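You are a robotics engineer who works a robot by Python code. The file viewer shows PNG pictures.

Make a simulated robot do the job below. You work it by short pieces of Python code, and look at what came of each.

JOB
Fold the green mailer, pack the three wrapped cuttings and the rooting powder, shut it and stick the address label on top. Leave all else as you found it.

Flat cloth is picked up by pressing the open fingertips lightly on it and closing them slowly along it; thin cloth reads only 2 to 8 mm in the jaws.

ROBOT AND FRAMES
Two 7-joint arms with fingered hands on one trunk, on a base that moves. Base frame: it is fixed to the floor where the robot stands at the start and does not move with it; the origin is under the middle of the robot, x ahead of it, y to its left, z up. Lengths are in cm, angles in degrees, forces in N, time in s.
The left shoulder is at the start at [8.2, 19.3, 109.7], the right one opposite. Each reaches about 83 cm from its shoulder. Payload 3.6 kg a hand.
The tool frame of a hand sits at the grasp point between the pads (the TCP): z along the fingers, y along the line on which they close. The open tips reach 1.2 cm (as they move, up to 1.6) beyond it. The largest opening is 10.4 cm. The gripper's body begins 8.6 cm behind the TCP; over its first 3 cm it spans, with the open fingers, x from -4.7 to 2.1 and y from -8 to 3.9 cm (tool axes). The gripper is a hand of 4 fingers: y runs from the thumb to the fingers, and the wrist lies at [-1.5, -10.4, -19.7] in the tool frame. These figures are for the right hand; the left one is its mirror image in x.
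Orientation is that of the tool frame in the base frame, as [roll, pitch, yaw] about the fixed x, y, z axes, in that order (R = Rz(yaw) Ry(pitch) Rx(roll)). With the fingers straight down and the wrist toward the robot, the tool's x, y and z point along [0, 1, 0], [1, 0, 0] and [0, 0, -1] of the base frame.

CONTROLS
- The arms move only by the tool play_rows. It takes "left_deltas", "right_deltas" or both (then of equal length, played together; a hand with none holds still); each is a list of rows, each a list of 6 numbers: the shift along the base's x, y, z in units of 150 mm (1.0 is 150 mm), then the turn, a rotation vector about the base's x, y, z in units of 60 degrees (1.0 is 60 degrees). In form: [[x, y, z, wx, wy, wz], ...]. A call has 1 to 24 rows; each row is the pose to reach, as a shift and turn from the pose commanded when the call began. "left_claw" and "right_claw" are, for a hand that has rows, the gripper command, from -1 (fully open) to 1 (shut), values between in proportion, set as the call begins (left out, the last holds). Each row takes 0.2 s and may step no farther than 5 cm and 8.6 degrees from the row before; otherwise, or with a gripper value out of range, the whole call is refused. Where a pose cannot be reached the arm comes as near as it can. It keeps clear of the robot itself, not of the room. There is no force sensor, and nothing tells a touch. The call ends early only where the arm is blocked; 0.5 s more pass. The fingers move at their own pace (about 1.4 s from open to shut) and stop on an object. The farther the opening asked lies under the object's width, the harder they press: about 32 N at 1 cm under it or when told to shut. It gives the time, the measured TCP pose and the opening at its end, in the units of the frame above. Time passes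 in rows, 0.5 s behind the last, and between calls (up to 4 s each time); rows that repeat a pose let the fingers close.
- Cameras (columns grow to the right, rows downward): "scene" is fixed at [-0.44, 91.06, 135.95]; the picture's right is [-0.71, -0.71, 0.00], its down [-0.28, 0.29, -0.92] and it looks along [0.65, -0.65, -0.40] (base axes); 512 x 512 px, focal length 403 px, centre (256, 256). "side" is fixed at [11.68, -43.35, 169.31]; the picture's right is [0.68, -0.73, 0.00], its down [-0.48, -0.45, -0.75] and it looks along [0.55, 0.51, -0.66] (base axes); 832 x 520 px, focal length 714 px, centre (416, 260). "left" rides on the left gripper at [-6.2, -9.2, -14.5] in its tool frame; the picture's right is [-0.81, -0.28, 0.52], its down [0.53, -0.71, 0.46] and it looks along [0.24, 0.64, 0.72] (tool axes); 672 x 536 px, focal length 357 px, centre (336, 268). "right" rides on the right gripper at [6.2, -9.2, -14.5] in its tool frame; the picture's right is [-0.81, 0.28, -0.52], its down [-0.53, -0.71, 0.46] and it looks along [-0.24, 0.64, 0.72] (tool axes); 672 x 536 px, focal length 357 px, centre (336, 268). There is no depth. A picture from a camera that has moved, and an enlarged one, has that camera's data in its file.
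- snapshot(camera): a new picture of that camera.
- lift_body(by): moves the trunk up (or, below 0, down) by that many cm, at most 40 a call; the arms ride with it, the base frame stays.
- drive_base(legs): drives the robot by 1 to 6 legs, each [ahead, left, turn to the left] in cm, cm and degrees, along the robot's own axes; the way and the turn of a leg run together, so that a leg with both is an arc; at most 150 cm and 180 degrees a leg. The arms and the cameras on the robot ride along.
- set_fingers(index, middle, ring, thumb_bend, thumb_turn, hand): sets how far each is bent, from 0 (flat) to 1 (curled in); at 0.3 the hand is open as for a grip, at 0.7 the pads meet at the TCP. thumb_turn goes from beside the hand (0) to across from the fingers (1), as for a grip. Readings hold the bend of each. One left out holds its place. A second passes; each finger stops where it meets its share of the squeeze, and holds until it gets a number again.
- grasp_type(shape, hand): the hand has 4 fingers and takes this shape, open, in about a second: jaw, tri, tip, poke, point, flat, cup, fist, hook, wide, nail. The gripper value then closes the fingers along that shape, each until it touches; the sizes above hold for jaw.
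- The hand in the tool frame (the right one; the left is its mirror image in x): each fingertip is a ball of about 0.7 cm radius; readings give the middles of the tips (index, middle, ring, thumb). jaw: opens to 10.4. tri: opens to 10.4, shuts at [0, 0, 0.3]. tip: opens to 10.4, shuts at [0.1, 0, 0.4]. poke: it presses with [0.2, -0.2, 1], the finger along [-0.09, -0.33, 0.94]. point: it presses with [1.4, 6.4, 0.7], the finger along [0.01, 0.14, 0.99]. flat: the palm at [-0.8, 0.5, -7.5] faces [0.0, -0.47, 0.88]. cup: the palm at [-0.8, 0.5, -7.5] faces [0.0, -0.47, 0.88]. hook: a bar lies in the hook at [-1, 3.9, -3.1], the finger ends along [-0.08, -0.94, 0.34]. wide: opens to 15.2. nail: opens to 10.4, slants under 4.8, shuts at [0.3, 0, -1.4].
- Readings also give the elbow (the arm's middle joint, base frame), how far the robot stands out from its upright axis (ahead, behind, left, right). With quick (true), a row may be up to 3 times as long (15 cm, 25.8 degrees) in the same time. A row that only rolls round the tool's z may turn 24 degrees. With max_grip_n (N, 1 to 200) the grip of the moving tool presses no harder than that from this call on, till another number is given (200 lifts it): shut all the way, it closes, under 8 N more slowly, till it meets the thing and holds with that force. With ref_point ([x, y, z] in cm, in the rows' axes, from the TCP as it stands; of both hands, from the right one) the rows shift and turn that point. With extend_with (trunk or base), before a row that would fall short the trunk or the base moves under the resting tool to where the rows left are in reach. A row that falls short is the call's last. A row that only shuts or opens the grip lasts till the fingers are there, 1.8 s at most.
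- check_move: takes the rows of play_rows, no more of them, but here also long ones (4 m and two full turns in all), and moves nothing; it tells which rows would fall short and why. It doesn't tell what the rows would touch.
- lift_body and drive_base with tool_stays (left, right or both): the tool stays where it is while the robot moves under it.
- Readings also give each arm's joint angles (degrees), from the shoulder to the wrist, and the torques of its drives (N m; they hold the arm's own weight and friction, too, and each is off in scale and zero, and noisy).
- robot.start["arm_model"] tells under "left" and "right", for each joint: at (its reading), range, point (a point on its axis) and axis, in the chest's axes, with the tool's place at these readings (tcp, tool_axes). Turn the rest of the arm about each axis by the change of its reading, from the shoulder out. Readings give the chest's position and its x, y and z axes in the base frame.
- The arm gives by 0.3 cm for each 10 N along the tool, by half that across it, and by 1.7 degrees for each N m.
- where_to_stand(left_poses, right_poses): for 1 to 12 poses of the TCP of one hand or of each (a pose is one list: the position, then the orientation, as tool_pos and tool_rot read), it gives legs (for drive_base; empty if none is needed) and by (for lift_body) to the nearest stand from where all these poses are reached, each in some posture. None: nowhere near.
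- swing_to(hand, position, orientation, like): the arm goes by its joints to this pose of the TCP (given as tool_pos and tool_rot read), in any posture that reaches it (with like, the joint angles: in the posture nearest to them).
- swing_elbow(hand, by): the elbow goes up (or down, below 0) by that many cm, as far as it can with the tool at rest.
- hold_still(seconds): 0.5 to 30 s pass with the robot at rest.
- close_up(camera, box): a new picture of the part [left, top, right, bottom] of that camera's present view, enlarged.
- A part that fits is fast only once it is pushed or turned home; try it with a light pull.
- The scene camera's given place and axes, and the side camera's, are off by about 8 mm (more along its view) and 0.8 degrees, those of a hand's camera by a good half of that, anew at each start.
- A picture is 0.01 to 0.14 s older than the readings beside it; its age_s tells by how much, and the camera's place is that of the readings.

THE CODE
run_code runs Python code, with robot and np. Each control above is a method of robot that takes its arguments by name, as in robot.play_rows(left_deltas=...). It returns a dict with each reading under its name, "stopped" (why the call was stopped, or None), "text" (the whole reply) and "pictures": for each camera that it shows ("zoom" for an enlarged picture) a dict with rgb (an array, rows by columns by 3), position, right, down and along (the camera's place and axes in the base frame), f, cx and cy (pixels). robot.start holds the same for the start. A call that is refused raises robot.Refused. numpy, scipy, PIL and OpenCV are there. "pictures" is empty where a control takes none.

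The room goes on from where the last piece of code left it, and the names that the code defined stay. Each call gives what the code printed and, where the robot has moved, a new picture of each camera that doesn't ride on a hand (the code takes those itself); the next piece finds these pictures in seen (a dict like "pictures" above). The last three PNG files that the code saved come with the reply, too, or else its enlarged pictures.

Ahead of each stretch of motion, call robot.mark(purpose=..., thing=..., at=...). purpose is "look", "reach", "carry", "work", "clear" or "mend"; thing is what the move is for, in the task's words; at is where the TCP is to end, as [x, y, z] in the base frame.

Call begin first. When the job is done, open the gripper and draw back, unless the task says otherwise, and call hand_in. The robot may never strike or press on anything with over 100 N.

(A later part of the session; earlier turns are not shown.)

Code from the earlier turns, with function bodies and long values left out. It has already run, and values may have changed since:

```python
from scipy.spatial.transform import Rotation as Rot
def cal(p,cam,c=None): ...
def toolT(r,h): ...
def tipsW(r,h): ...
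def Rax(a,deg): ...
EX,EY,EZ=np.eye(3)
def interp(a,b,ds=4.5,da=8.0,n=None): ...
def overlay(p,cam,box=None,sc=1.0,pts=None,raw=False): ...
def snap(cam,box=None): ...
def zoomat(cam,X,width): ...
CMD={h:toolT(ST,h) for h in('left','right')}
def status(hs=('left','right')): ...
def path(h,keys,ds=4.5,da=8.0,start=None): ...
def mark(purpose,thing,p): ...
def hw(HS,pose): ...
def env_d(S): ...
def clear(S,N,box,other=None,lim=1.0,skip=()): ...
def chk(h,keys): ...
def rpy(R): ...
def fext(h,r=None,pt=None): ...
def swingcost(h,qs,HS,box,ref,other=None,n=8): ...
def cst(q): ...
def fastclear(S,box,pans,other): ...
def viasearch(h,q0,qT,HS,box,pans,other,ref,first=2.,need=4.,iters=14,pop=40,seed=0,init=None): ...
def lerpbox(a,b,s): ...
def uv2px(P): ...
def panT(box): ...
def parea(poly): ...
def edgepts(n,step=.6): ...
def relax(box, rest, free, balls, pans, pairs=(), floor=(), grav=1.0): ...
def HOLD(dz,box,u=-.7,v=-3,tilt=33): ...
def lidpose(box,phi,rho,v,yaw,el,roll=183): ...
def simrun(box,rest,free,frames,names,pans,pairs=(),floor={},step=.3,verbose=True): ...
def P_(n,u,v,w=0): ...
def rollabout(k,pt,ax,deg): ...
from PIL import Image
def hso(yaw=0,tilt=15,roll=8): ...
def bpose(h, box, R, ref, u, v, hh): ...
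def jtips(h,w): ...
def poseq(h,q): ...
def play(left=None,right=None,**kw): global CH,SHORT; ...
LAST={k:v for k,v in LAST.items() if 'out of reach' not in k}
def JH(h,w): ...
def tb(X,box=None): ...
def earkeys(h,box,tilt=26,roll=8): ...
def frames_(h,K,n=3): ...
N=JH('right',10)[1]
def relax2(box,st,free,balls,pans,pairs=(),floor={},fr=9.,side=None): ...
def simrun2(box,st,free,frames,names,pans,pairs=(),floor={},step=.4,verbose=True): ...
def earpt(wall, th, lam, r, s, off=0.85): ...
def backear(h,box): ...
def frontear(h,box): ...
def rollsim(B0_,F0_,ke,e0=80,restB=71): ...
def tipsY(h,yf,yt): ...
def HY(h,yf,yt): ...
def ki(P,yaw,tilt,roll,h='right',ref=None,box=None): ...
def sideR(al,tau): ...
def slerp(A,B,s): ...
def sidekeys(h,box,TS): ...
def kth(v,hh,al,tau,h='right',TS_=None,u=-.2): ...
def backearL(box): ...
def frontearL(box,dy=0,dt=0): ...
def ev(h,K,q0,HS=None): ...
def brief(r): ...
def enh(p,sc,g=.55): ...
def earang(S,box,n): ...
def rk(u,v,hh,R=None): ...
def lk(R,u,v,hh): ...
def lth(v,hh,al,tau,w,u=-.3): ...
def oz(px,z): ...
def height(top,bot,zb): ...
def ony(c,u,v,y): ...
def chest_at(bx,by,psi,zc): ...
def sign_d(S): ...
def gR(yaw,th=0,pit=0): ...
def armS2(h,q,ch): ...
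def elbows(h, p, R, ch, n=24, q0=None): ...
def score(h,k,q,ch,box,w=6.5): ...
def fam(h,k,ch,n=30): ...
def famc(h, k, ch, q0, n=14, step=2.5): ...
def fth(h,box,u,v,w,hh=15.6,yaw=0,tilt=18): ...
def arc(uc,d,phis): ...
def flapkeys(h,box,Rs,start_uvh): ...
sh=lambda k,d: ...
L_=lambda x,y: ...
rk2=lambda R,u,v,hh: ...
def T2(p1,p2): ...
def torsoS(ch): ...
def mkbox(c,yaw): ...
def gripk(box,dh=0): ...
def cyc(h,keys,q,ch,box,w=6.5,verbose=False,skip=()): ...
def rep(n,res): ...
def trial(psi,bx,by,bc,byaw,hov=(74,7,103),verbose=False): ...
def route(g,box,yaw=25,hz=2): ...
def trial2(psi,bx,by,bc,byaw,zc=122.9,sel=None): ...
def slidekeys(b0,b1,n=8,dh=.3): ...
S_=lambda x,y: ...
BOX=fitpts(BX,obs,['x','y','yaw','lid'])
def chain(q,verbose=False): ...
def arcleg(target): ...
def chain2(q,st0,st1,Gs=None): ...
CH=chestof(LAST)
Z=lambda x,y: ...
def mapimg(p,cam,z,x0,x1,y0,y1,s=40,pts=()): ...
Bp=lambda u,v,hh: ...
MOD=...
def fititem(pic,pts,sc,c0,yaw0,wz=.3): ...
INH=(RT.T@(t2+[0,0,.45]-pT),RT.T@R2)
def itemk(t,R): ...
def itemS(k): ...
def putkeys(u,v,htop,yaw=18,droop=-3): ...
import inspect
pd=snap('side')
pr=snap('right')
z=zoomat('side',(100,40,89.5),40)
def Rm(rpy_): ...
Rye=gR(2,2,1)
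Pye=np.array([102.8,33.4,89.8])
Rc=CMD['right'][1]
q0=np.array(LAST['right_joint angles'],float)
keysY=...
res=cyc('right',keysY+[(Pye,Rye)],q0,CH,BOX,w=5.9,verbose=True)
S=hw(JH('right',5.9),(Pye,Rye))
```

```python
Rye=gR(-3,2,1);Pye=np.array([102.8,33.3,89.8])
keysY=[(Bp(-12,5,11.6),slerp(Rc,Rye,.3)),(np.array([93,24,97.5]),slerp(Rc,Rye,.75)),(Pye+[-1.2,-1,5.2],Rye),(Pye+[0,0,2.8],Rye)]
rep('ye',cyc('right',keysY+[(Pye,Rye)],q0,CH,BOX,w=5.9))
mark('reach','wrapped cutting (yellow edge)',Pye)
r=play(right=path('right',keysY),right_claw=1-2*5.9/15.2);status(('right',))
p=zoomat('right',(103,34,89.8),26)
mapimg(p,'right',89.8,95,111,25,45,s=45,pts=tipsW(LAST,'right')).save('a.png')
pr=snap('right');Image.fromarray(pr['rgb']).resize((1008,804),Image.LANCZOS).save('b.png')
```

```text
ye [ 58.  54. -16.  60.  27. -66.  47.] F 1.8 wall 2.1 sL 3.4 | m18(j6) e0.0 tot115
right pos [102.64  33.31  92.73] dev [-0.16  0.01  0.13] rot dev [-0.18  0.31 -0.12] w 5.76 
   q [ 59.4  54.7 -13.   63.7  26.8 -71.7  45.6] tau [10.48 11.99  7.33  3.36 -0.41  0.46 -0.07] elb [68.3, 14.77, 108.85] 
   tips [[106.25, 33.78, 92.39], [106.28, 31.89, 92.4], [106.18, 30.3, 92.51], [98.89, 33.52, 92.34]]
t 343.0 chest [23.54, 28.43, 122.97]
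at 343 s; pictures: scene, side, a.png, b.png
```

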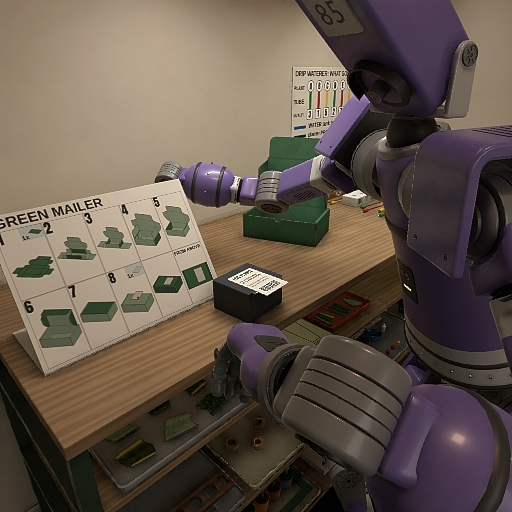

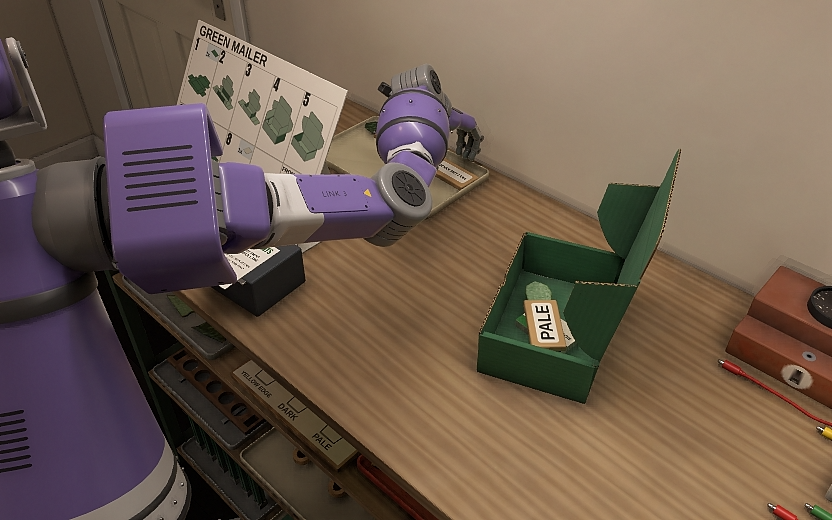

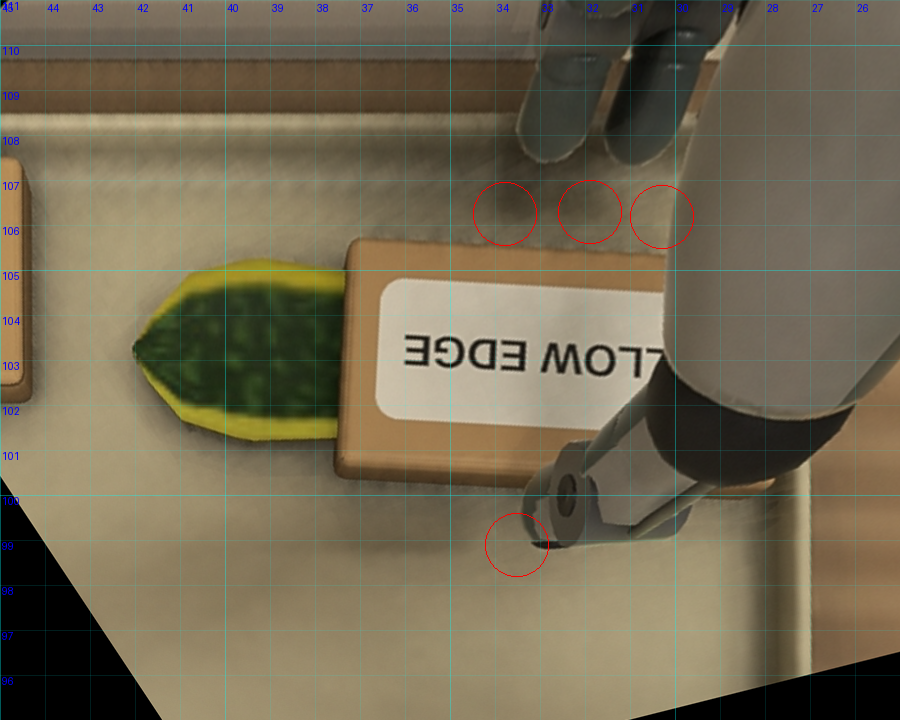

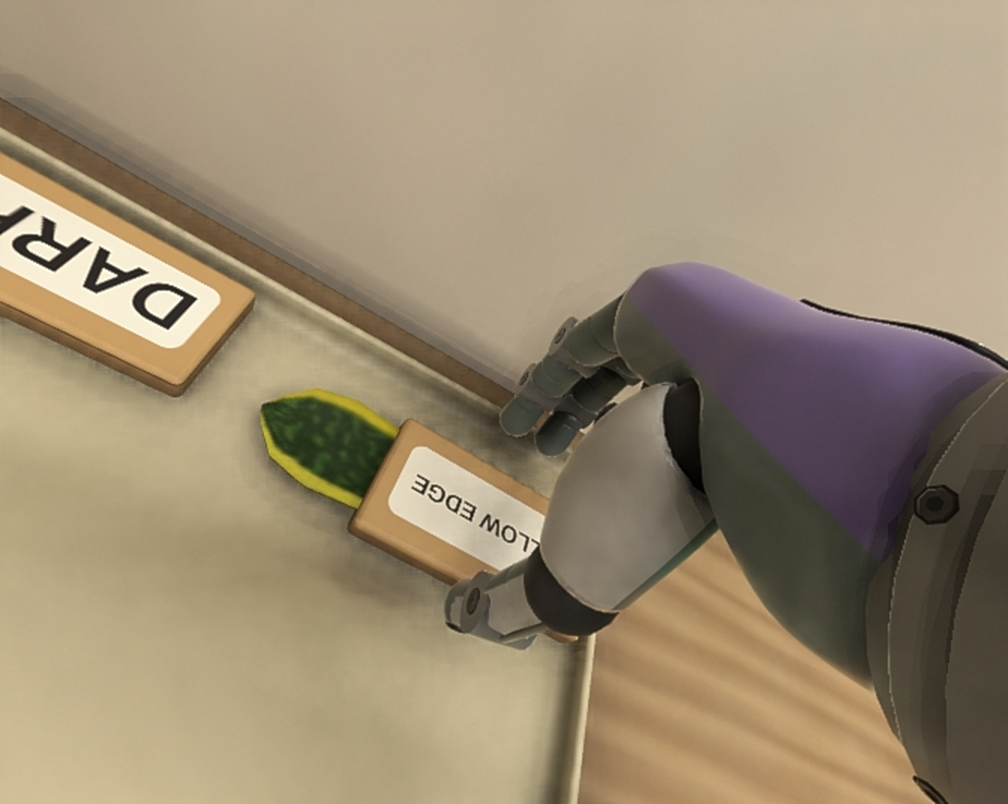

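```python
k=(np.array([103.05,33.3,89.72]),Rye)
r=play(right=path('right',[(k[0]+[0,0,1.0],Rye,1),(k[0],Rye,2)]));status(('right',));print(fext('right')[0])
pr=zoomat('right',(103,33,89.8),18);overlay(pr,'right',sc=1.3,pts=tipsW(LAST,'right')).save('a.png')
```

```text
right pos [103.14  33.16  89.78] dev [ 0.09 -0.14  0.06] rot dev [-0.09  0.11 -0.13] w 5.77 
   q [ 58.6  52.6 -13.3  59.6  25.5 -67.1  45.5] tau [ 9.06  9.94  5.01  2.32  0.    0.15 -0.17] elb [68.33, 15.56, 108.04] 
   tips [[106.75, 33.63, 89.46], [106.75, 31.83, 89.43], [106.68, 30.15, 89.56], [99.39, 33.37, 89.38]]
t 343.9 chest [23.54, 28.53, 122.98]
[-3.03 -0.2  10.03]
at 344 s; pictures: scene, side, a.png
```

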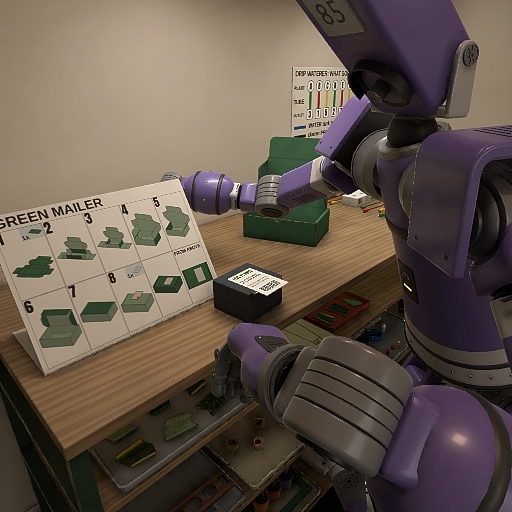

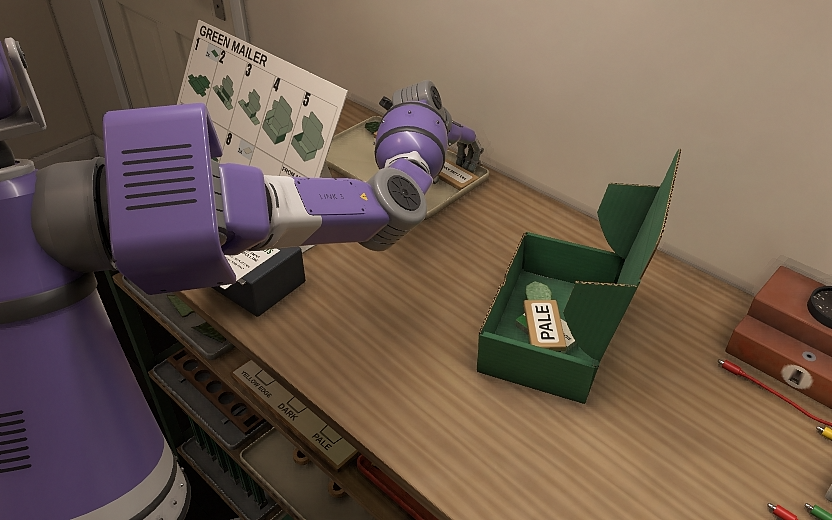

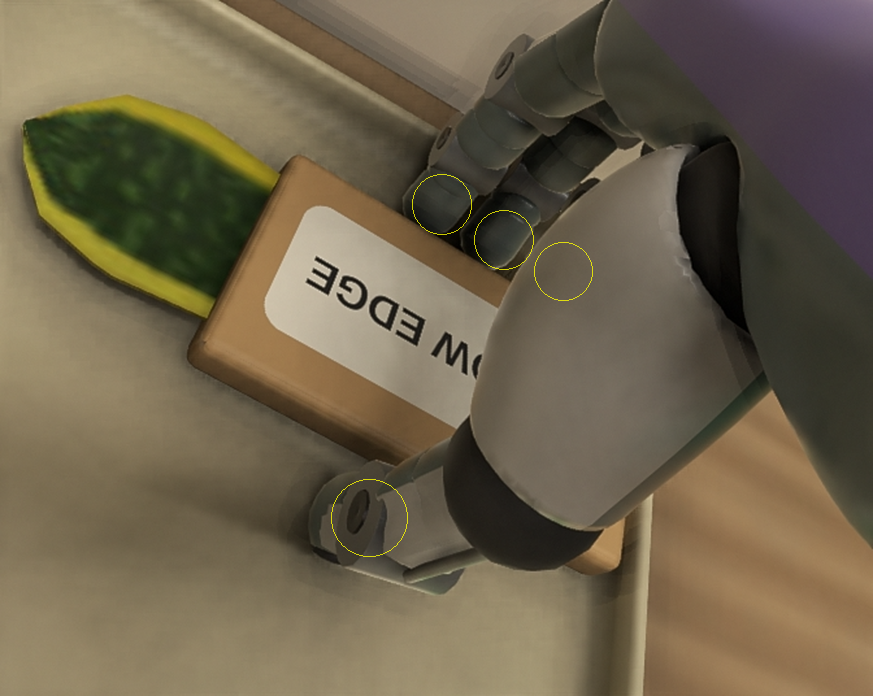

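```python
k=(np.array([102.95,33.3,89.9]),Rye)
r=play(right=[k]*4,right_claw=1,max_grip_n=9);status(('right',));print(fext('right')[0]);print(np.array(LAST['right_fingertips']))
pr=zoomat('right',(103,33,89.8),18);overlay(pr,'right',sc=1.3,pts=tipsW(LAST,'right')).save('a.png')
```

```text
right pos [102.8   33.43  89.74] dev [-0.15  0.13 -0.16] rot dev [-0.09  0.11 -0.13] w 4.71 
   q [ 58.3  52.7 -13.3  60.2  25.5 -67.4  45.8] tau [ 9.58 10.9   6.15  3.22 -0.33  0.41 -0.11] elb [68.04, 15.7, 108.08] 
   tips [[105.63, 33.97, 89.44], [105.55, 32.18, 89.26], [105.42, 30.51, 89.73], [99.37, 33.67, 89.37]]
t 345.2 chest [23.56, 28.54, 122.96]
[-3.56  0.01  7.61]
[[ 0.68  2.79  0.37]
 [-1.11  2.81  0.49]
 [-2.77  2.77 -0.04]
 [ 0.04 -3.44  0.32]]
at 345 s; pictures: scene, side, a.png
```

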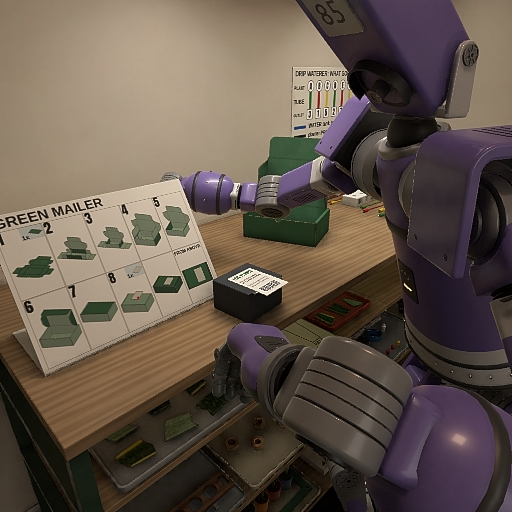

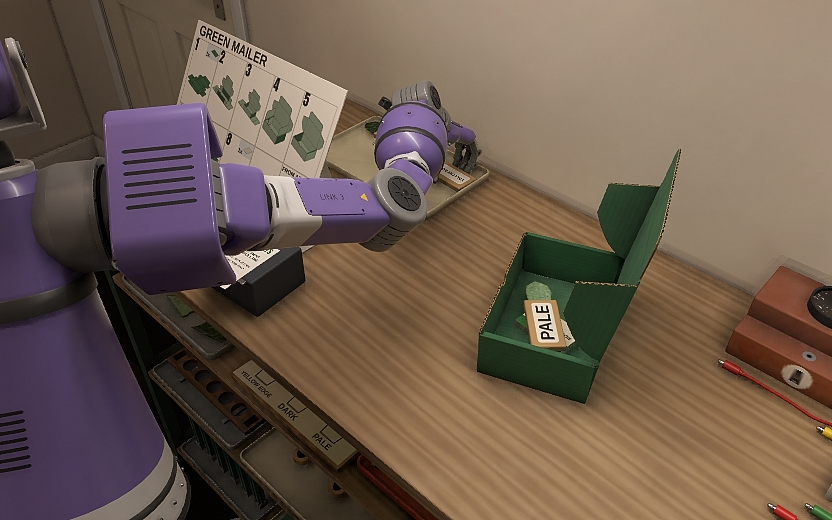

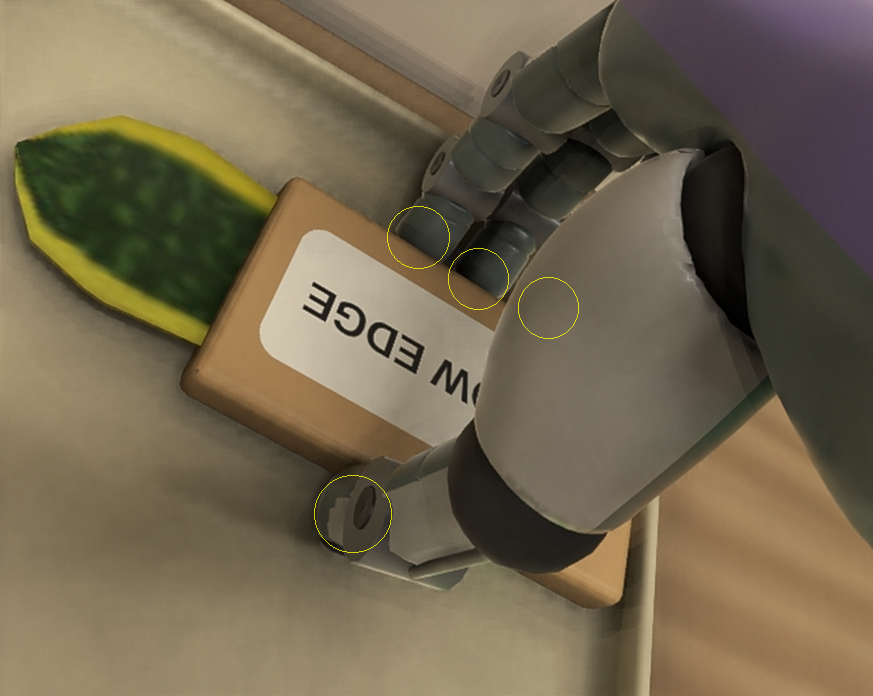

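```python
t,Ri=fititem(pr,{'A':(295,175),'D':(180,378),'C':(612,598),'tip':(17,143)},1.3,(102.5,32.5,89.8),-3)
p,R=toolT(LAST,'right');INH=(R.T@(t-p),R.T@Ri);print(INH[0],np.degrees(Rot.from_matrix(Ri).as_euler('zxy')))
q0=np.array(LAST['right_joint angles'],float);Rc=CMD['right'][1]
def putk(u,v,htop,yaw):
    Ri=Rax(EZ,BOX['yaw']+yaw)@Rax(EX,0);kf=itemk(Bp(u,v,htop),Ri);Rc=CMD['right'][1];P=CMD['right'][0]
    return [(P+[0,0,.8],Rc),(P+[-.6,-.3,3.5],Rc),(np.array([94,24,97.8]),slerp(Rc,kf[1],.25)),(itemk(Bp(-11,3.5,11.6),Ri)[0],slerp(Rc,kf[1],.75)),itemk(Bp(u-1.2,v+.3,11),Ri),itemk(Bp(u,v,7),Ri),itemk(Bp(u,v,htop+1.5),Ri),kf]
for yaw in (18,23,28,33):
  for u,v in((-.4,-1.3),(-.8,-1.5)):
    ks=putk(u,v,3.4,yaw);rep('%d %s %s'%(yaw,u,v),cyc('right',ks[1:],q0,CH,BOX,w=4.8))
    print('      item:',[clear(itemS(k),list('abcdefghi'),BOX,lim=1.5,skip=('base','table')) for k in ks[3:]], '| open:',clear(hw(JH('right',6),ks[-1]),N,BOX,lim=1.5))
```

```text
[102.46  32.55  89.76  -1.95   2.05  -4.77] [-0.1  -0.13  0.08 -0.01 -0.01  0.07  0.03  0.07 -0.01  0.02 -0.05]
[-0.9  -0.29 -0.05] [-2.11  1.88 -4.84]
   18 -0.4 -1.3 [-16.  34.  70. 107.  22. -96.  59.] F 2.0 B 2.7 wall 2.8 lid 2.8 | m4(j6) e0.0 tot121
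      item: ['', '', '', '', ''] | open: table:1.49(midT) base:1.29(midT)
   18 -0.8 -1.5 [-16.  34.  70. 108.  22. -97.  59.] F 2.0 wall 2.8 B 3.1 lid 3.2 | m4(j6) e0.0 tot121
      item: ['', '', '', '', ''] | open: table:1.49(midT) base:1.29(midT)
   23 -0.4 -1.3 [-16.  33.  71. 107.  24. -94.  54.] F 2.0 B 2.7 lid 2.8 wall 2.8 | m6(j6) e0.0 tot122
      item: ['', '', '', '', ''] | open: table:1.49(midT) base:1.29(midT)
   23 -0.8 -1.5 [-17.  33.  71. 108.  24. -94.  54.] F 2.0 wall 2.8 B 3.1 lid 3.2 | m6(j6) e0.0 tot122
      item: ['', '', '', '', ''] | open: table:1.49(midT) base:1.29(midT)
   28 -0.4 -1.3 [-17.  32.  72. 107.  26. -91.  49.] F 2.0 B 2.7 lid 2.8 wall 2.8 | m7(j6) e0.0 tot123
      item: ['', '', '', '', ''] | open: table:1.49(midT) base:1.29(midT)
   28 -0.8 -1.5 [-17.  32.  72. 109.  26. -92.  49.] F 2.0 wall 2.8 B 3.1 lid 3.2 | m7(j6) e0.0 tot123
      item: ['', '', '', '', ''] | open: table:1.49(midT) base:1.29(midT)
   33 -0.4 -1.3 [-17.  31.  73. 108.  28. -89.  43.] F 2.0 B 2.7 wall 2.8 lid 2.8 | m9(j6) e0.0 tot124
      item: ['', '', '', '', ''] | open: table:1.49(midT) base:1.29(midT)
   33 -0.8 -1.5 [-17.  31.  73. 109.  28. -90.  44.] F 2.0 wall 2.8 B 3.1 lid 3.2 | m9(j6) e0.0 tot124
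      item: ['', '', 'F:1.28(g)', 'F:1.19(g)', 'F:1.13(g)'] | open: table:1.49(midT) base:1.29(midT)
at 345 s; pictures: none, as the robot has not moved
```

```python
p,R=toolT(LAST,'right');INH=(R.T@(t-p),R.T@Rax(EZ,-2))
ks=putk(-.4,-1.2,3.4,27)
mark('carry','wrapped cutting (yellow edge)',ks[-1][0])
rows=path('right',[(*ks[0],1),(*ks[1],2)]+ks[2:6],ds=4.0,da=7)
print(len(rows))
r=play(right=rows);status(('right',));print(np.array(LAST['right_fingertips']))
pr=snap('right');overlay(pr,'right',BOX,sc=1.5,pts=itemS(toolT(LAST,'right'))).save('a.png')
z=zoomat('side',Bp(0,0,4),32);overlay(z,'side',None,sc=1.2,pts=itemS(toolT(LAST,'right'))).save('b.png')
```

```text
18
right pos [81.98 -5.34 94.98] dev [ 0.15  0.19 -0.02] rot dev [0.14 0.01 0.05] w 4.55 
   q [-15.5  31.4  75.7 113.1  23.5 -94.   48.9] tau [-2.9  10.02  7.4   3.4  -0.44  0.42 -0.06] elb [46.76, -4.38, 102.15] 
   tips [[84.44, -6.68, 94.62], [83.34, -8.04, 94.49], [82.24, -9.22, 94.9], [79.48, -3.09, 94.7]]
t 349.4 chest [23.59, 28.5, 123.01]
[[ 0.64  2.72  0.42]
 [-1.11  2.81  0.49]
 [-2.71  2.79  0.02]
 [-0.01 -3.37  0.23]]
at 349 s; pictures: scene, side, a.png, b.png
```

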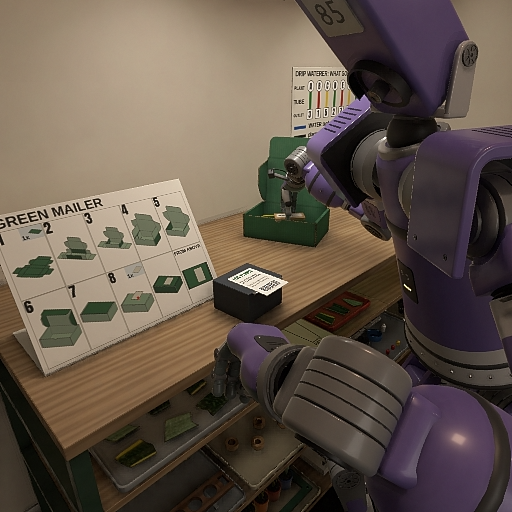

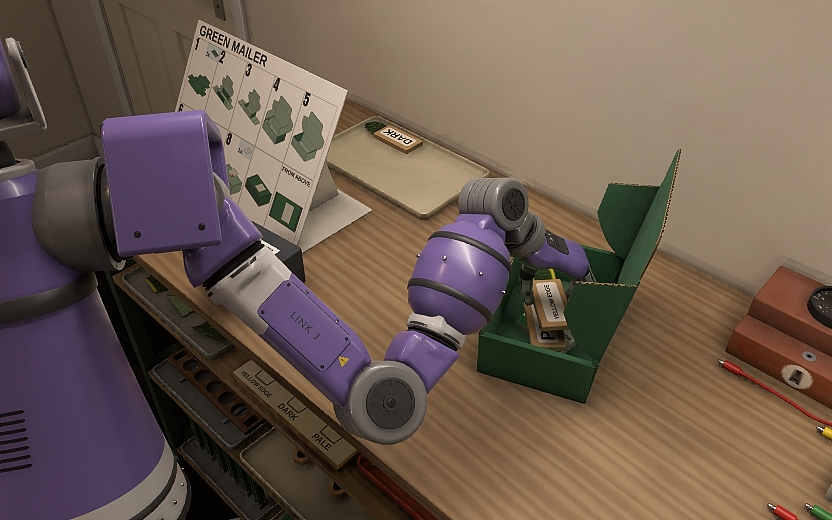

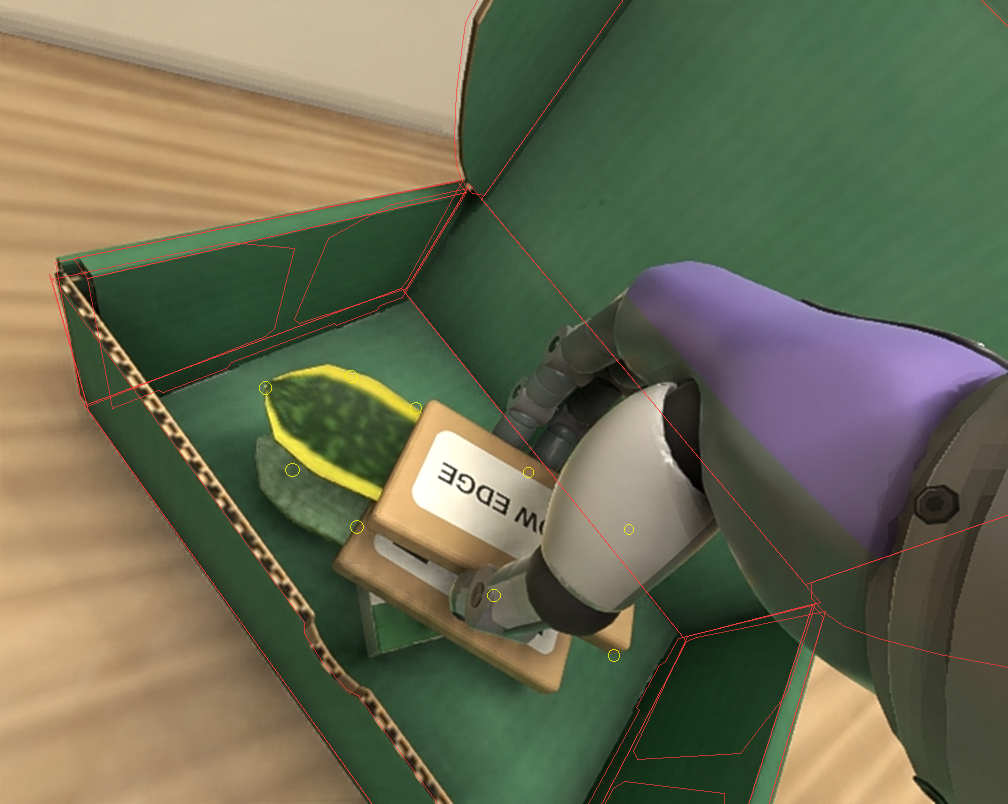

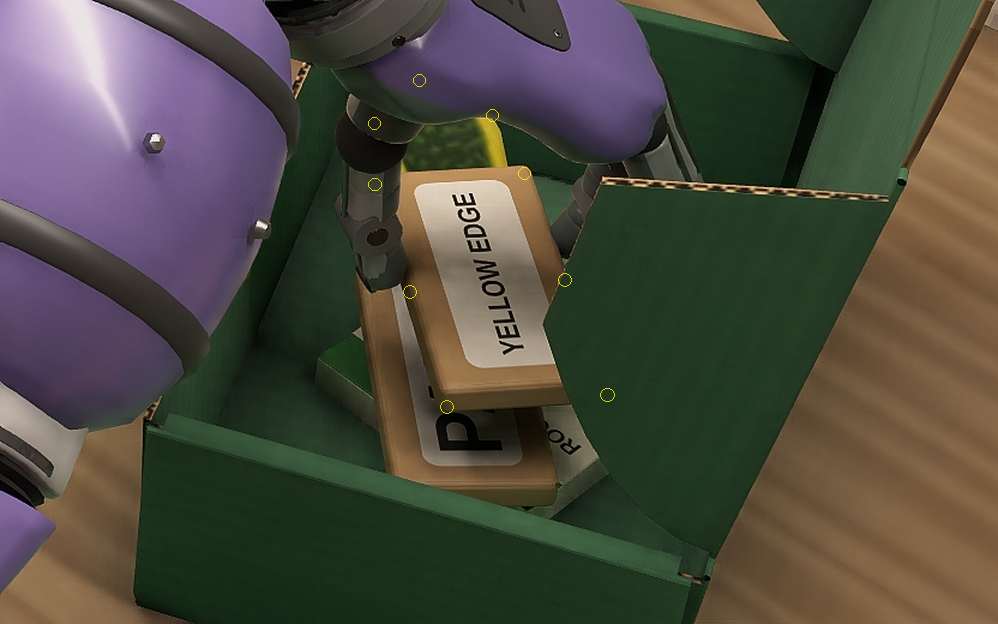

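```python
kf=(ks[-1][0]+[0,0,.08],ks[-1][1])
r=play(right=path('right',[(*ks[6],1),(*kf,2)]));print(fext('right')[0],toolT(LAST,'right')[0]-kf[0])
mark('clear','wrapped cutting (yellow edge)',kf[0]+[0,0,7.5])
r=play(right=[kf]*2,right_claw=1-2*6.2/15.2);status(('right',))
pr=snap('right');overlay(pr,'right',BOX,sc=1.5,pts=itemS(toolT(LAST,'right'))).save('a.png')
z=zoomat('side',Bp(0,0,4),32);overlay(z,'side',None,sc=1.2).save('b.png')
```

```text
[-2.35  1.83 13.47] [0.14 0.11 0.35]
right pos [81.89 -5.55 91.42] dev [ 0.06 -0.02 -0.06] rot dev [0.14 0.01 0.05] w 6.26 
   q [-15.3  28.7  71.9 111.1  21.4 -88.5  50. ] tau [-3.47  9.72  7.54  3.63 -0.43  0.45 -0.08] elb [45.58, -4.1, 101.22] 
   tips [[85.1, -7.58, 91.11], [84.03, -8.94, 91.02], [82.92, -10.16, 91.35], [78.88, -2.85, 91.06]]
t 352.0 chest [23.62, 28.53, 122.83]
at 352 s; pictures: scene, side, a.png, b.png
```

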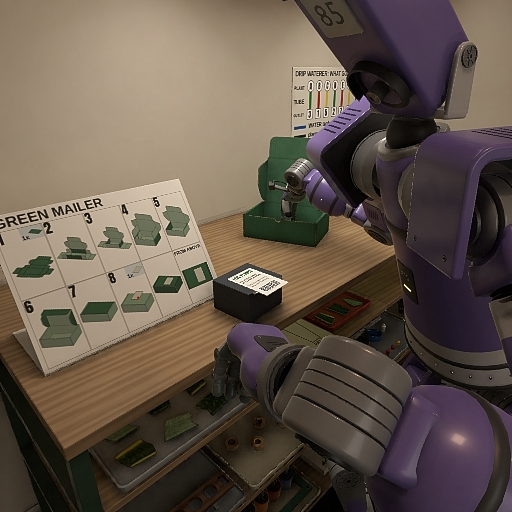

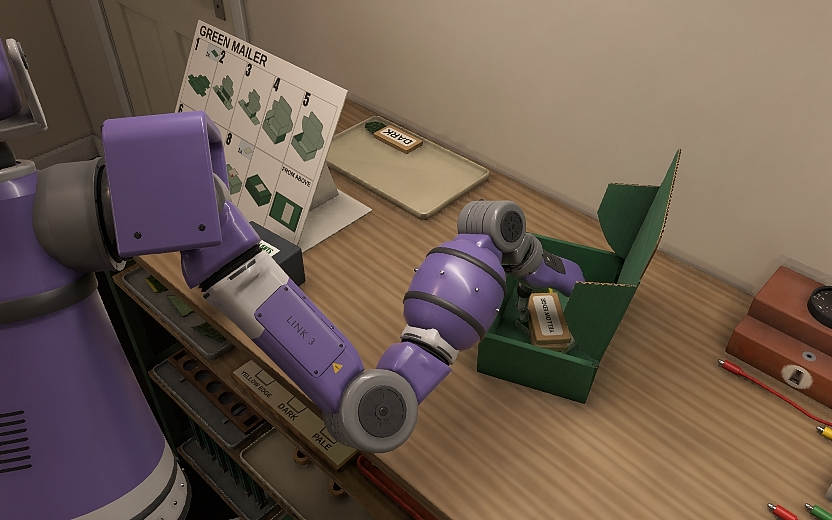

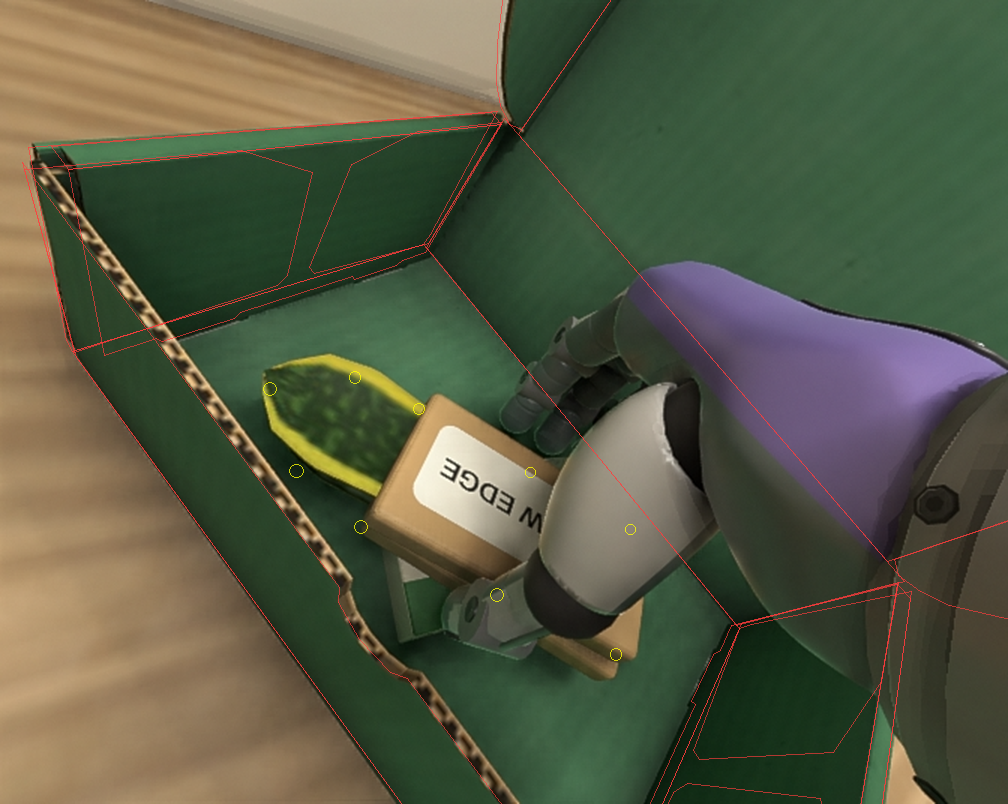

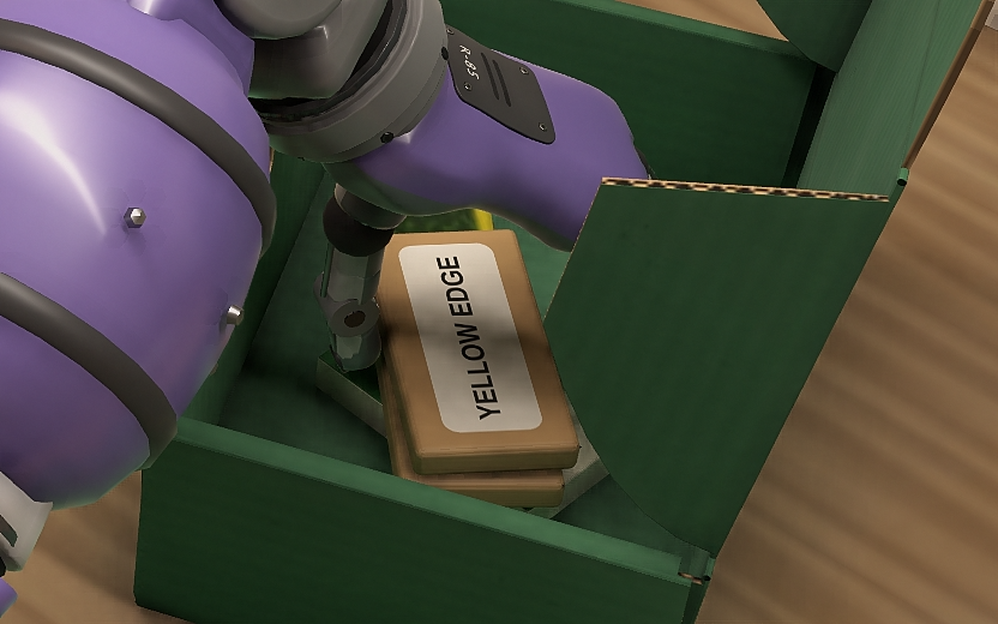

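```python
qY=np.array([58.3,52.7,-13.3,60.2,25.5,-67.4,45.8])
for P in [(104.2,50.3,90.3),(104.2,48.5,90.3),(104.2,47,90.3),(103,46,89.8),(101,44,89.8),(101,42,89.8)]:
    for yaw,th,pit in [(0,2,1),(0,2,8),(0,8,8),(10,4,8),(0,14,8),(10,10,14)]:
        R=gR(yaw,th,pit);res=cyc('right',[(np.array(P)+[-1,-4,4],R),(np.array(P),R)],qY,CH,BOX,w=5.9);rep(str(P)+str((yaw,th,pit)),res)
```

```text
(104.2, 50.3, 90.3)(0, 2, 1) [ 91.  30. -26.  21.  11. -56.  43.] sign -4.1 wall 0.6 | m19(j4) e1.9 tot48
   (104.2, 50.3, 90.3)(0, 2, 8) [ 90.  28. -27.  18.   5. -49.  49.] sign -4.1 wall 1.0 | m16(j4) e0.0 tot51
   (104.2, 50.3, 90.3)(0, 8, 8) [ 83.  32. -23.  32.  10. -51.  50.] sign -3.7 wall 1.0 | m30(j4) e0.0 tot38
   (104.2, 50.3, 90.3)(10, 4, 8) [ 83.  33. -24.  30.  16. -48.  36.] sign -3.1 wall 0.8 | m28(j4) e0.0 tot39
   (104.2, 50.3, 90.3)(0, 14, 8) [ 78.  35. -20.  38.  14. -49.  50.] sign -2.5 wall 1.0 | m36(j4) e0.0 tot31
   (104.2, 50.3, 90.3)(10, 10, 14) [ 73.  37. -20.  44.  16. -44.  42.] sign -1.9 wall 0.9 | m42(j4) e0.0 tot31
   (104.2, 48.5, 90.3)(0, 2, 1) [ 98.  27. -27.   4.  11. -47.  39.] sign -4.7 wall 0.6 | m2(j4) e1.0 tot64
   (104.2, 48.5, 90.3)(0, 2, 8) [ 83.  33. -26.  32.   7. -55.  50.] sign -3.7 wall 1.0 | m30(j4) e0.0 tot39
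   (104.2, 48.5, 90.3)(0, 8, 8) [ 78.  36. -22.  39.  11. -54.  50.] sign -2.7 wall 1.0 | m37(j4) e0.0 tot31
   (104.2, 48.5, 90.3)(10, 4, 8) [ 79.  37. -23.  38.  18. -51.  37.] sign -2.3 wall 0.8 | m36(j4) e0.0 tot32
   (104.2, 48.5, 90.3)(0, 14, 8) [ 74.  38. -18.  44.  16. -51.  50.] sign -1.7 wall 1.0 | m42(j4) e0.0 tot25
   (104.2, 48.5, 90.3)(10, 10, 14) [ 69.  40. -19.  49.  18. -46.  42.] sign -0.7 wall 0.9 | m47(j4) e0.0 tot29
   (104.2, 47, 90.3)(0, 2, 1) [ 94.  30. -26.  11.  13. -50.  39.] sign -4.0 wall 0.6 | m9(j4) e0.0 tot57
   (104.2, 47, 90.3)(0, 2, 8) [ 79.  36. -24.  38.   9. -57.  49.] sign -2.8 wall 1.0 | m36(j4) e0.0 tot33
   (104.2, 47, 90.3)(0, 8, 8) [ 75.  38. -21.  44.  13. -55.  50.] sign -2.0 wall 1.0 | m42(j4) e0.0 tot26
   (104.2, 47, 90.3)(10, 4, 8) [ 76.  39. -22.  42.  19. -52.  37.] sign -1.5 wall 0.8 | m40(j4) e0.0 tot27
   (104.2, 47, 90.3)(0, 14, 8) [ 71.  40. -17.  47.  17. -52.  50.] sign -0.7 wall 1.0 | m45(j4) e0.0 tot23
   (104.2, 47, 90.3)(10, 10, 14) [ 67.  42. -18.  52.  19. -46.  42.] sign 0.5 wall 0.9 | m50(j4) e0.0 tot28
   (103, 46, 89.8)(0, 2, 1) [ 81.  36. -23.  36.  15. -61.  44.] sign -2.6 wall 1.8 | m34(j4) e0.0 tot35
   (103, 46, 89.8)(0, 2, 8) [ 74.  38. -23.  48.  10. -61.  51.] sign -2.6 wall 2.2 | m45(j6) e0.0 tot27
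   (103, 46, 89.8)(0, 8, 8) [ 69.  40. -20.  52.  14. -58.  52.] sign -1.3 wall 2.2 | m48(j6) e0.0 tot23
   (103, 46, 89.8)(10, 4, 8) [ 70.  41. -20.  51.  19. -55.  40.] sign -0.6 wall 2.0 | m49(j6) e0.0 tot22
   (103, 46, 89.8)(0, 14, 8) [ 65.  42. -16.  55.  18. -54.  52.] sign 0.2 wall 2.2 | m49(j6) e0.0 tot24
   (103, 46, 89.8)(10, 10, 14) [ 61.  44. -16.  59.  19. -48.  45.] sign 1.1 wall 2.1 | m51(j6) e0.0 tot28
   (101, 44, 89.8)(0, 2, 1) [ 71.  41. -21.  53.  17. -69.  48.] sign -1.5 wall 3.4 | m38(j6) e0.0 tot24
   (101, 44, 89.8)(0, 2, 8) [ 65.  43. -21.  61.  12. -67.  54.] sign -1.3 | m41(j6) e0.0 tot28
   (101, 44, 89.8)(0, 8, 8) [ 61.  44. -17.  64.  15. -63.  56.] sign -0.4 | m46(j6) e0.0 tot29
   (101, 44, 89.8)(10, 4, 8) [ 61.  46. -18.  63.  21. -60.  44.] sign 0.3 | m48(j6) e0.0 tot28
   (101, 44, 89.8)(0, 14, 8) [ 57.  45. -14.  66.  19. -58.  56.] sign 0.9 | m49(j6) e0.0 tot30
   (101, 44, 89.8)(10, 10, 14) [ 53.  47. -14.  69.  20. -51.  49.] sign 1.9 wall 3.1 | m50(j6) e0.0 tot32
   (101, 42, 89.8)(0, 2, 1) [ 68.  44. -19.  57.  19. -69.  48.] sign -0.0 wall 3.4 | m38(j6) e0.0 tot24
   (101, 42, 89.8)(0, 2, 8) [ 62.  45. -19.  64.  14. -67.  54.] sign -0.5 | m42(j6) e0.0 tot30
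   (101, 42, 89.8)(0, 8, 8) [ 58.  47. -15.  67.  17. -63.  55.] sign 0.9 | m46(j6) e0.0 tot31
   (101, 42, 89.8)(10, 4, 8) [ 58.  48. -16.  66.  23. -59.  44.] sign 1.7 | m48(j6) e0.0 tot29
   (101, 42, 89.8)(0, 14, 8) [ 54.  48. -12.  69.  21. -58.  56.] sign 2.4 | m49(j6) e0.0 tot31
   (101, 42, 89.8)(10, 10, 14) [ 50.  50. -12.  72.  22. -51.  49.] wall 3.1 sign 3.5 | m51(j6) e0.0 tot33
at 352 s; pictures: none, as the robot has not moved
```

```python
TP=np.array(LAST['right_fingertips']);print(TP)
q0=np.array(LAST['right_joint angles'],float);Rc=CMD['right'][1];Pc=CMD['right'][0]
for yaw in(10,20,30):
  for th,pit in((10,8),(14,9),(18,10),(24,12)):
    R=gR(yaw,th,pit);T=TP@R.T;P=np.array([105.3,47.6,0])-T[1];P[2]=90.45-T[:3,2].min()
    keys=[(Pc+[0,0,7.5],Rc),(Bp(-12,5,11.6),slerp(Rc,R,.3)),(np.array([94,26,97.5]),slerp(Rc,R,.8)),(P+[-1.5,-3,3],R),(P,R)]
    res=cyc('right',keys,q0,CH,BOX,w=6.2);rep(str((yaw,th,pit)),res);print('        ',P.round(1),(T+P).round(2).tolist())
```

```text
[[ 0.63  3.74  0.38]
 [-1.1   3.85  0.42]
 [-2.74  3.85  0.03]
 [-0.02 -4.05  0.3 ]]
   (10, 10, 8) [ 67.  43. -21.  57.  24. -55.  44.] sign -0.5 F 2.0 lid 2.9 B 2.9 sL 3.4 | m14(j6) e0.0 tot134
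         [101.3  47.9  90.5] [[104.85, 49.24, 90.77], [105.3, 47.6, 90.45], [105.58, 45.94, 90.55], [97.37, 47.26, 89.65]]
   (10, 14, 9) [ 63.  44. -17.  59.  26. -52.  44.] sign 0.3 F 2.0 lid 2.9 B 2.9 sL 3.3 | m15(j6) e0.0 tot127
         [101.3  47.9  90.5] [[104.83, 49.21, 90.9], [105.3, 47.6, 90.47], [105.6, 45.94, 90.45], [97.38, 47.24, 89.61]]
   (10, 18, 10) [ 60.  43. -13.  61.  28. -49.  42.] sign 1.1 F 2.0 lid 2.9 B 2.9 sL 3.3 | m15(j6) e0.0 tot121
         [101.3  47.8  90.6] [[104.81, 49.17, 91.13], [105.3, 47.6, 90.58], [105.62, 45.95, 90.45], [97.39, 47.21, 89.65]]
   (10, 24, 12) [ 56.  42.  -6.  62.  31. -44.  39.] F 2.0 sign 2.4 lid 2.9 B 2.9 sL 3.2 | m15(j6) e0.0 tot112
         [101.3  47.7  90.8] [[104.77, 49.09, 91.46], [105.3, 47.6, 90.75], [105.65, 45.98, 90.45], [97.41, 47.16, 89.65]]
   (20, 10, 8) [ 66.  46. -19.  56.  36. -51.  28.] sign 1.4 F 2.0 lid 2.9 B 2.9 wall 3.2 sL 3.3 | m15(j6) e0.0 tot132
         [101.3  47.2  90.5] [[104.57, 49.14, 90.77], [105.3, 47.6, 90.45], [105.86, 46.01, 90.55], [97.55, 45.89, 89.65]]
   (20, 14, 9) [ 63.  46. -15.  57.  39. -48.  26.] F 2.0 sign 2.3 lid 2.9 B 2.9 wall 3.2 sL 3.2 | m15(j6) e0.0 tot125
         [101.3  47.2  90.5] [[104.56, 49.11, 90.9], [105.3, 47.6, 90.47], [105.88, 46.02, 90.45], [97.56, 45.87, 89.61]]
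   (20, 18, 10) [ 61.  45. -11.  57.  43. -46.  23.] F 2.0 lid 2.9 B 2.9 sL 3.2 wall 3.2 sign 3.3 | m15(j6) e0.0 tot120
         [101.3  47.1  90.6] [[104.55, 49.06, 91.13], [105.3, 47.6, 90.58], [105.9, 46.03, 90.45], [97.58, 45.84, 89.65]]
   (20, 24, 12) [ 57.  44.  -5.  56.  49. -43.  16.] F 2.0 lid 2.9 B 2.9 sL 3.1 wall 3.1 | m15(j6) e0.0 tot114
         [101.3  47.   90.8] [[104.52, 48.98, 91.46], [105.3, 47.6, 90.75], [105.93, 46.07, 90.45], [97.61, 45.8, 89.65]]
   (30, 10, 8) [ 67.  47. -18.  51.  50. -48.   9.] F 2.0 lid 2.9 B 2.9 wall 2.9 sL 3.2 sign 3.3 | m15(j6) e0.0 tot132
         [101.4  46.5  90.5] [[104.32, 48.99, 90.77], [105.3, 47.6, 90.45], [106.13, 46.14, 90.55], [97.97, 44.57, 89.65]]
   (30, 14, 9) [ 65.  47. -14.  50.  54. -47.   5.] F 2.0 wall 2.8 lid 2.9 B 2.9 sL 3.2 | m15(j6) e0.0 tot128
         [101.4  46.5  90.5] [[104.31, 48.96, 90.9], [105.3, 47.6, 90.47], [106.15, 46.14, 90.45], [97.98, 44.55, 89.61]]
   (30, 18, 10) [ 64.  46. -10.  49.  59. -46.  -0.] F 2.0 wall 2.7 lid 2.9 B 2.9 sL 3.1 | m15(j6) e0.0 tot124
         [101.4  46.4  90.6] [[104.3, 48.91, 91.13], [105.3, 47.6, 90.58], [106.16, 46.16, 90.45], [98.0, 44.53, 89.65]]
   (30, 24, 12) [ 63.  45.  -4.  45.  66. -46.  -9.] F 2.0 wall 2.6 lid 2.9 B 2.9 sL 3.0 | m15(j6) e0.0 tot121
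         [101.5  46.4  90.8] [[104.29, 48.82, 91.46], [105.3, 47.6, 90.75], [106.18, 46.2, 90.45], [98.04, 44.49, 89.65]]
at 352 s; pictures: none, as the robot has not moved
```

```python
Rdk=gR(28,13,8);T=TP@Rdk.T;Pdk=np.array([105.0,48.0,0])-T[1];Pdk[2]=90.45-T[:3,2].min();print(Pdk,(T+Pdk).round(2))
keys=[(Pc+[0,0,3],Rc),(Bp(-2.0,0,10.8),Rc),(Bp(-12,5,11.8),slerp(Rc,Rdk,.3)),(np.array([94,26,97.5]),slerp(Rc,Rdk,.8)),(Pdk+[-1.5,-4,4],Rdk),(Pdk+[0,0,1.8],Rdk)]
rep('go',cyc('right',keys+[(Pdk,Rdk),(Pdk+[-3.5,-14,0],Rdk)],q0,CH,BOX,w=6.2,verbose=True))
r=play(right=path('right',keys[:2]))
mark('reach','wrapped cutting (dark)',Pdk)
r=play(right=path('right',keys[2:]));status(('right',))
p=zoomat('right',(104,49,89.8),26)
mapimg(p,'right',89.8,95,111,40,60,s=45,pts=tipsW(LAST,'right')).save('a.png')
q=np.array(LAST['right_joint angles']);print(sign_d(armS2('right',q,CH)).round(1))
z=zoomat('scene',(80,36,108),45);Image.fromarray(z['rgb']).save('b.png')
```

```text
[101.09  47.03  90.56] [[104.06  49.4   90.86]
 [105.    48.    90.45]
 [105.79  46.51  90.46]
 [ 97.57  45.21  89.71]]
    [82. -6. 94.] [-16.  31.  75. 113.  24. -93.  49.] elb [ 46.  -5. 102.] e 0.0 sign 29.5
    [82. -4. 99.] [ -17.   35.   79.  117.   26. -101.   50.] elb [ 48.  -5. 103.] e 0.0 sign 28.0
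    [ 82.   7. 100.] [-13.  37.  72. 126.  35. -98.  47.] elb [ 50.  -4. 103.] e 0.0 sign 20.2
    [94. 26. 98.] [  6.  58.  38.  99.  50. -67.  32.] elb [ 61.   1. 107.] e 0.0 sign 8.5
    [100.  43.  95.] [ 56.  55. -11.  68.  53. -54.  18.] elb [ 68.  14. 108.] e 0.0 sign 5.5
    [101.  47.  92.] [ 66.  47. -16.  54.  49. -51.  12.] elb [ 68.  20. 108.] e 0.0 sign 2.9
    [101.  47.  91.] [ 66.  46. -16.  52.  50. -48.  11.] elb [ 68.  20. 108.] e 0.0 sign 3.3
    [98. 33. 91.] [ 24.  66.   4.  77.  67. -43.  16.] elb [ 65.   5. 109.] e 0.0 sign 9.5
   go [ 24.  66.   4.  77.  67. -43.  16.] F 1.9 B 2.8 lid 2.8 sign 2.9 wall 3.2 sL 3.3 | m14(j6) e0.0 tot170
right pos [101.25  47.15  92.28] dev [ 0.16  0.12 -0.08] rot dev [-0.16  0.14 -0.19] w 6.26 
   q [ 66.3  45.5 -12.5  53.5  46.5 -52.   11. ] tau [12.42  9.08  5.6   4.33  0.07  0.68 -0.07] elb [68.35, 20.42, 107.82] 
   tips [[104.23, 49.51, 92.56], [105.16, 48.11, 92.15], [105.99, 46.69, 92.15], [97.85, 45.35, 91.43]]
t 356.6 chest [23.62, 28.52, 122.88]
[ 4.8  2.6  2.9  6.1 11.1  8.9 19.4 36.4 29.2 16.3]
at 357 s; pictures: scene, side, a.png, b.png
```

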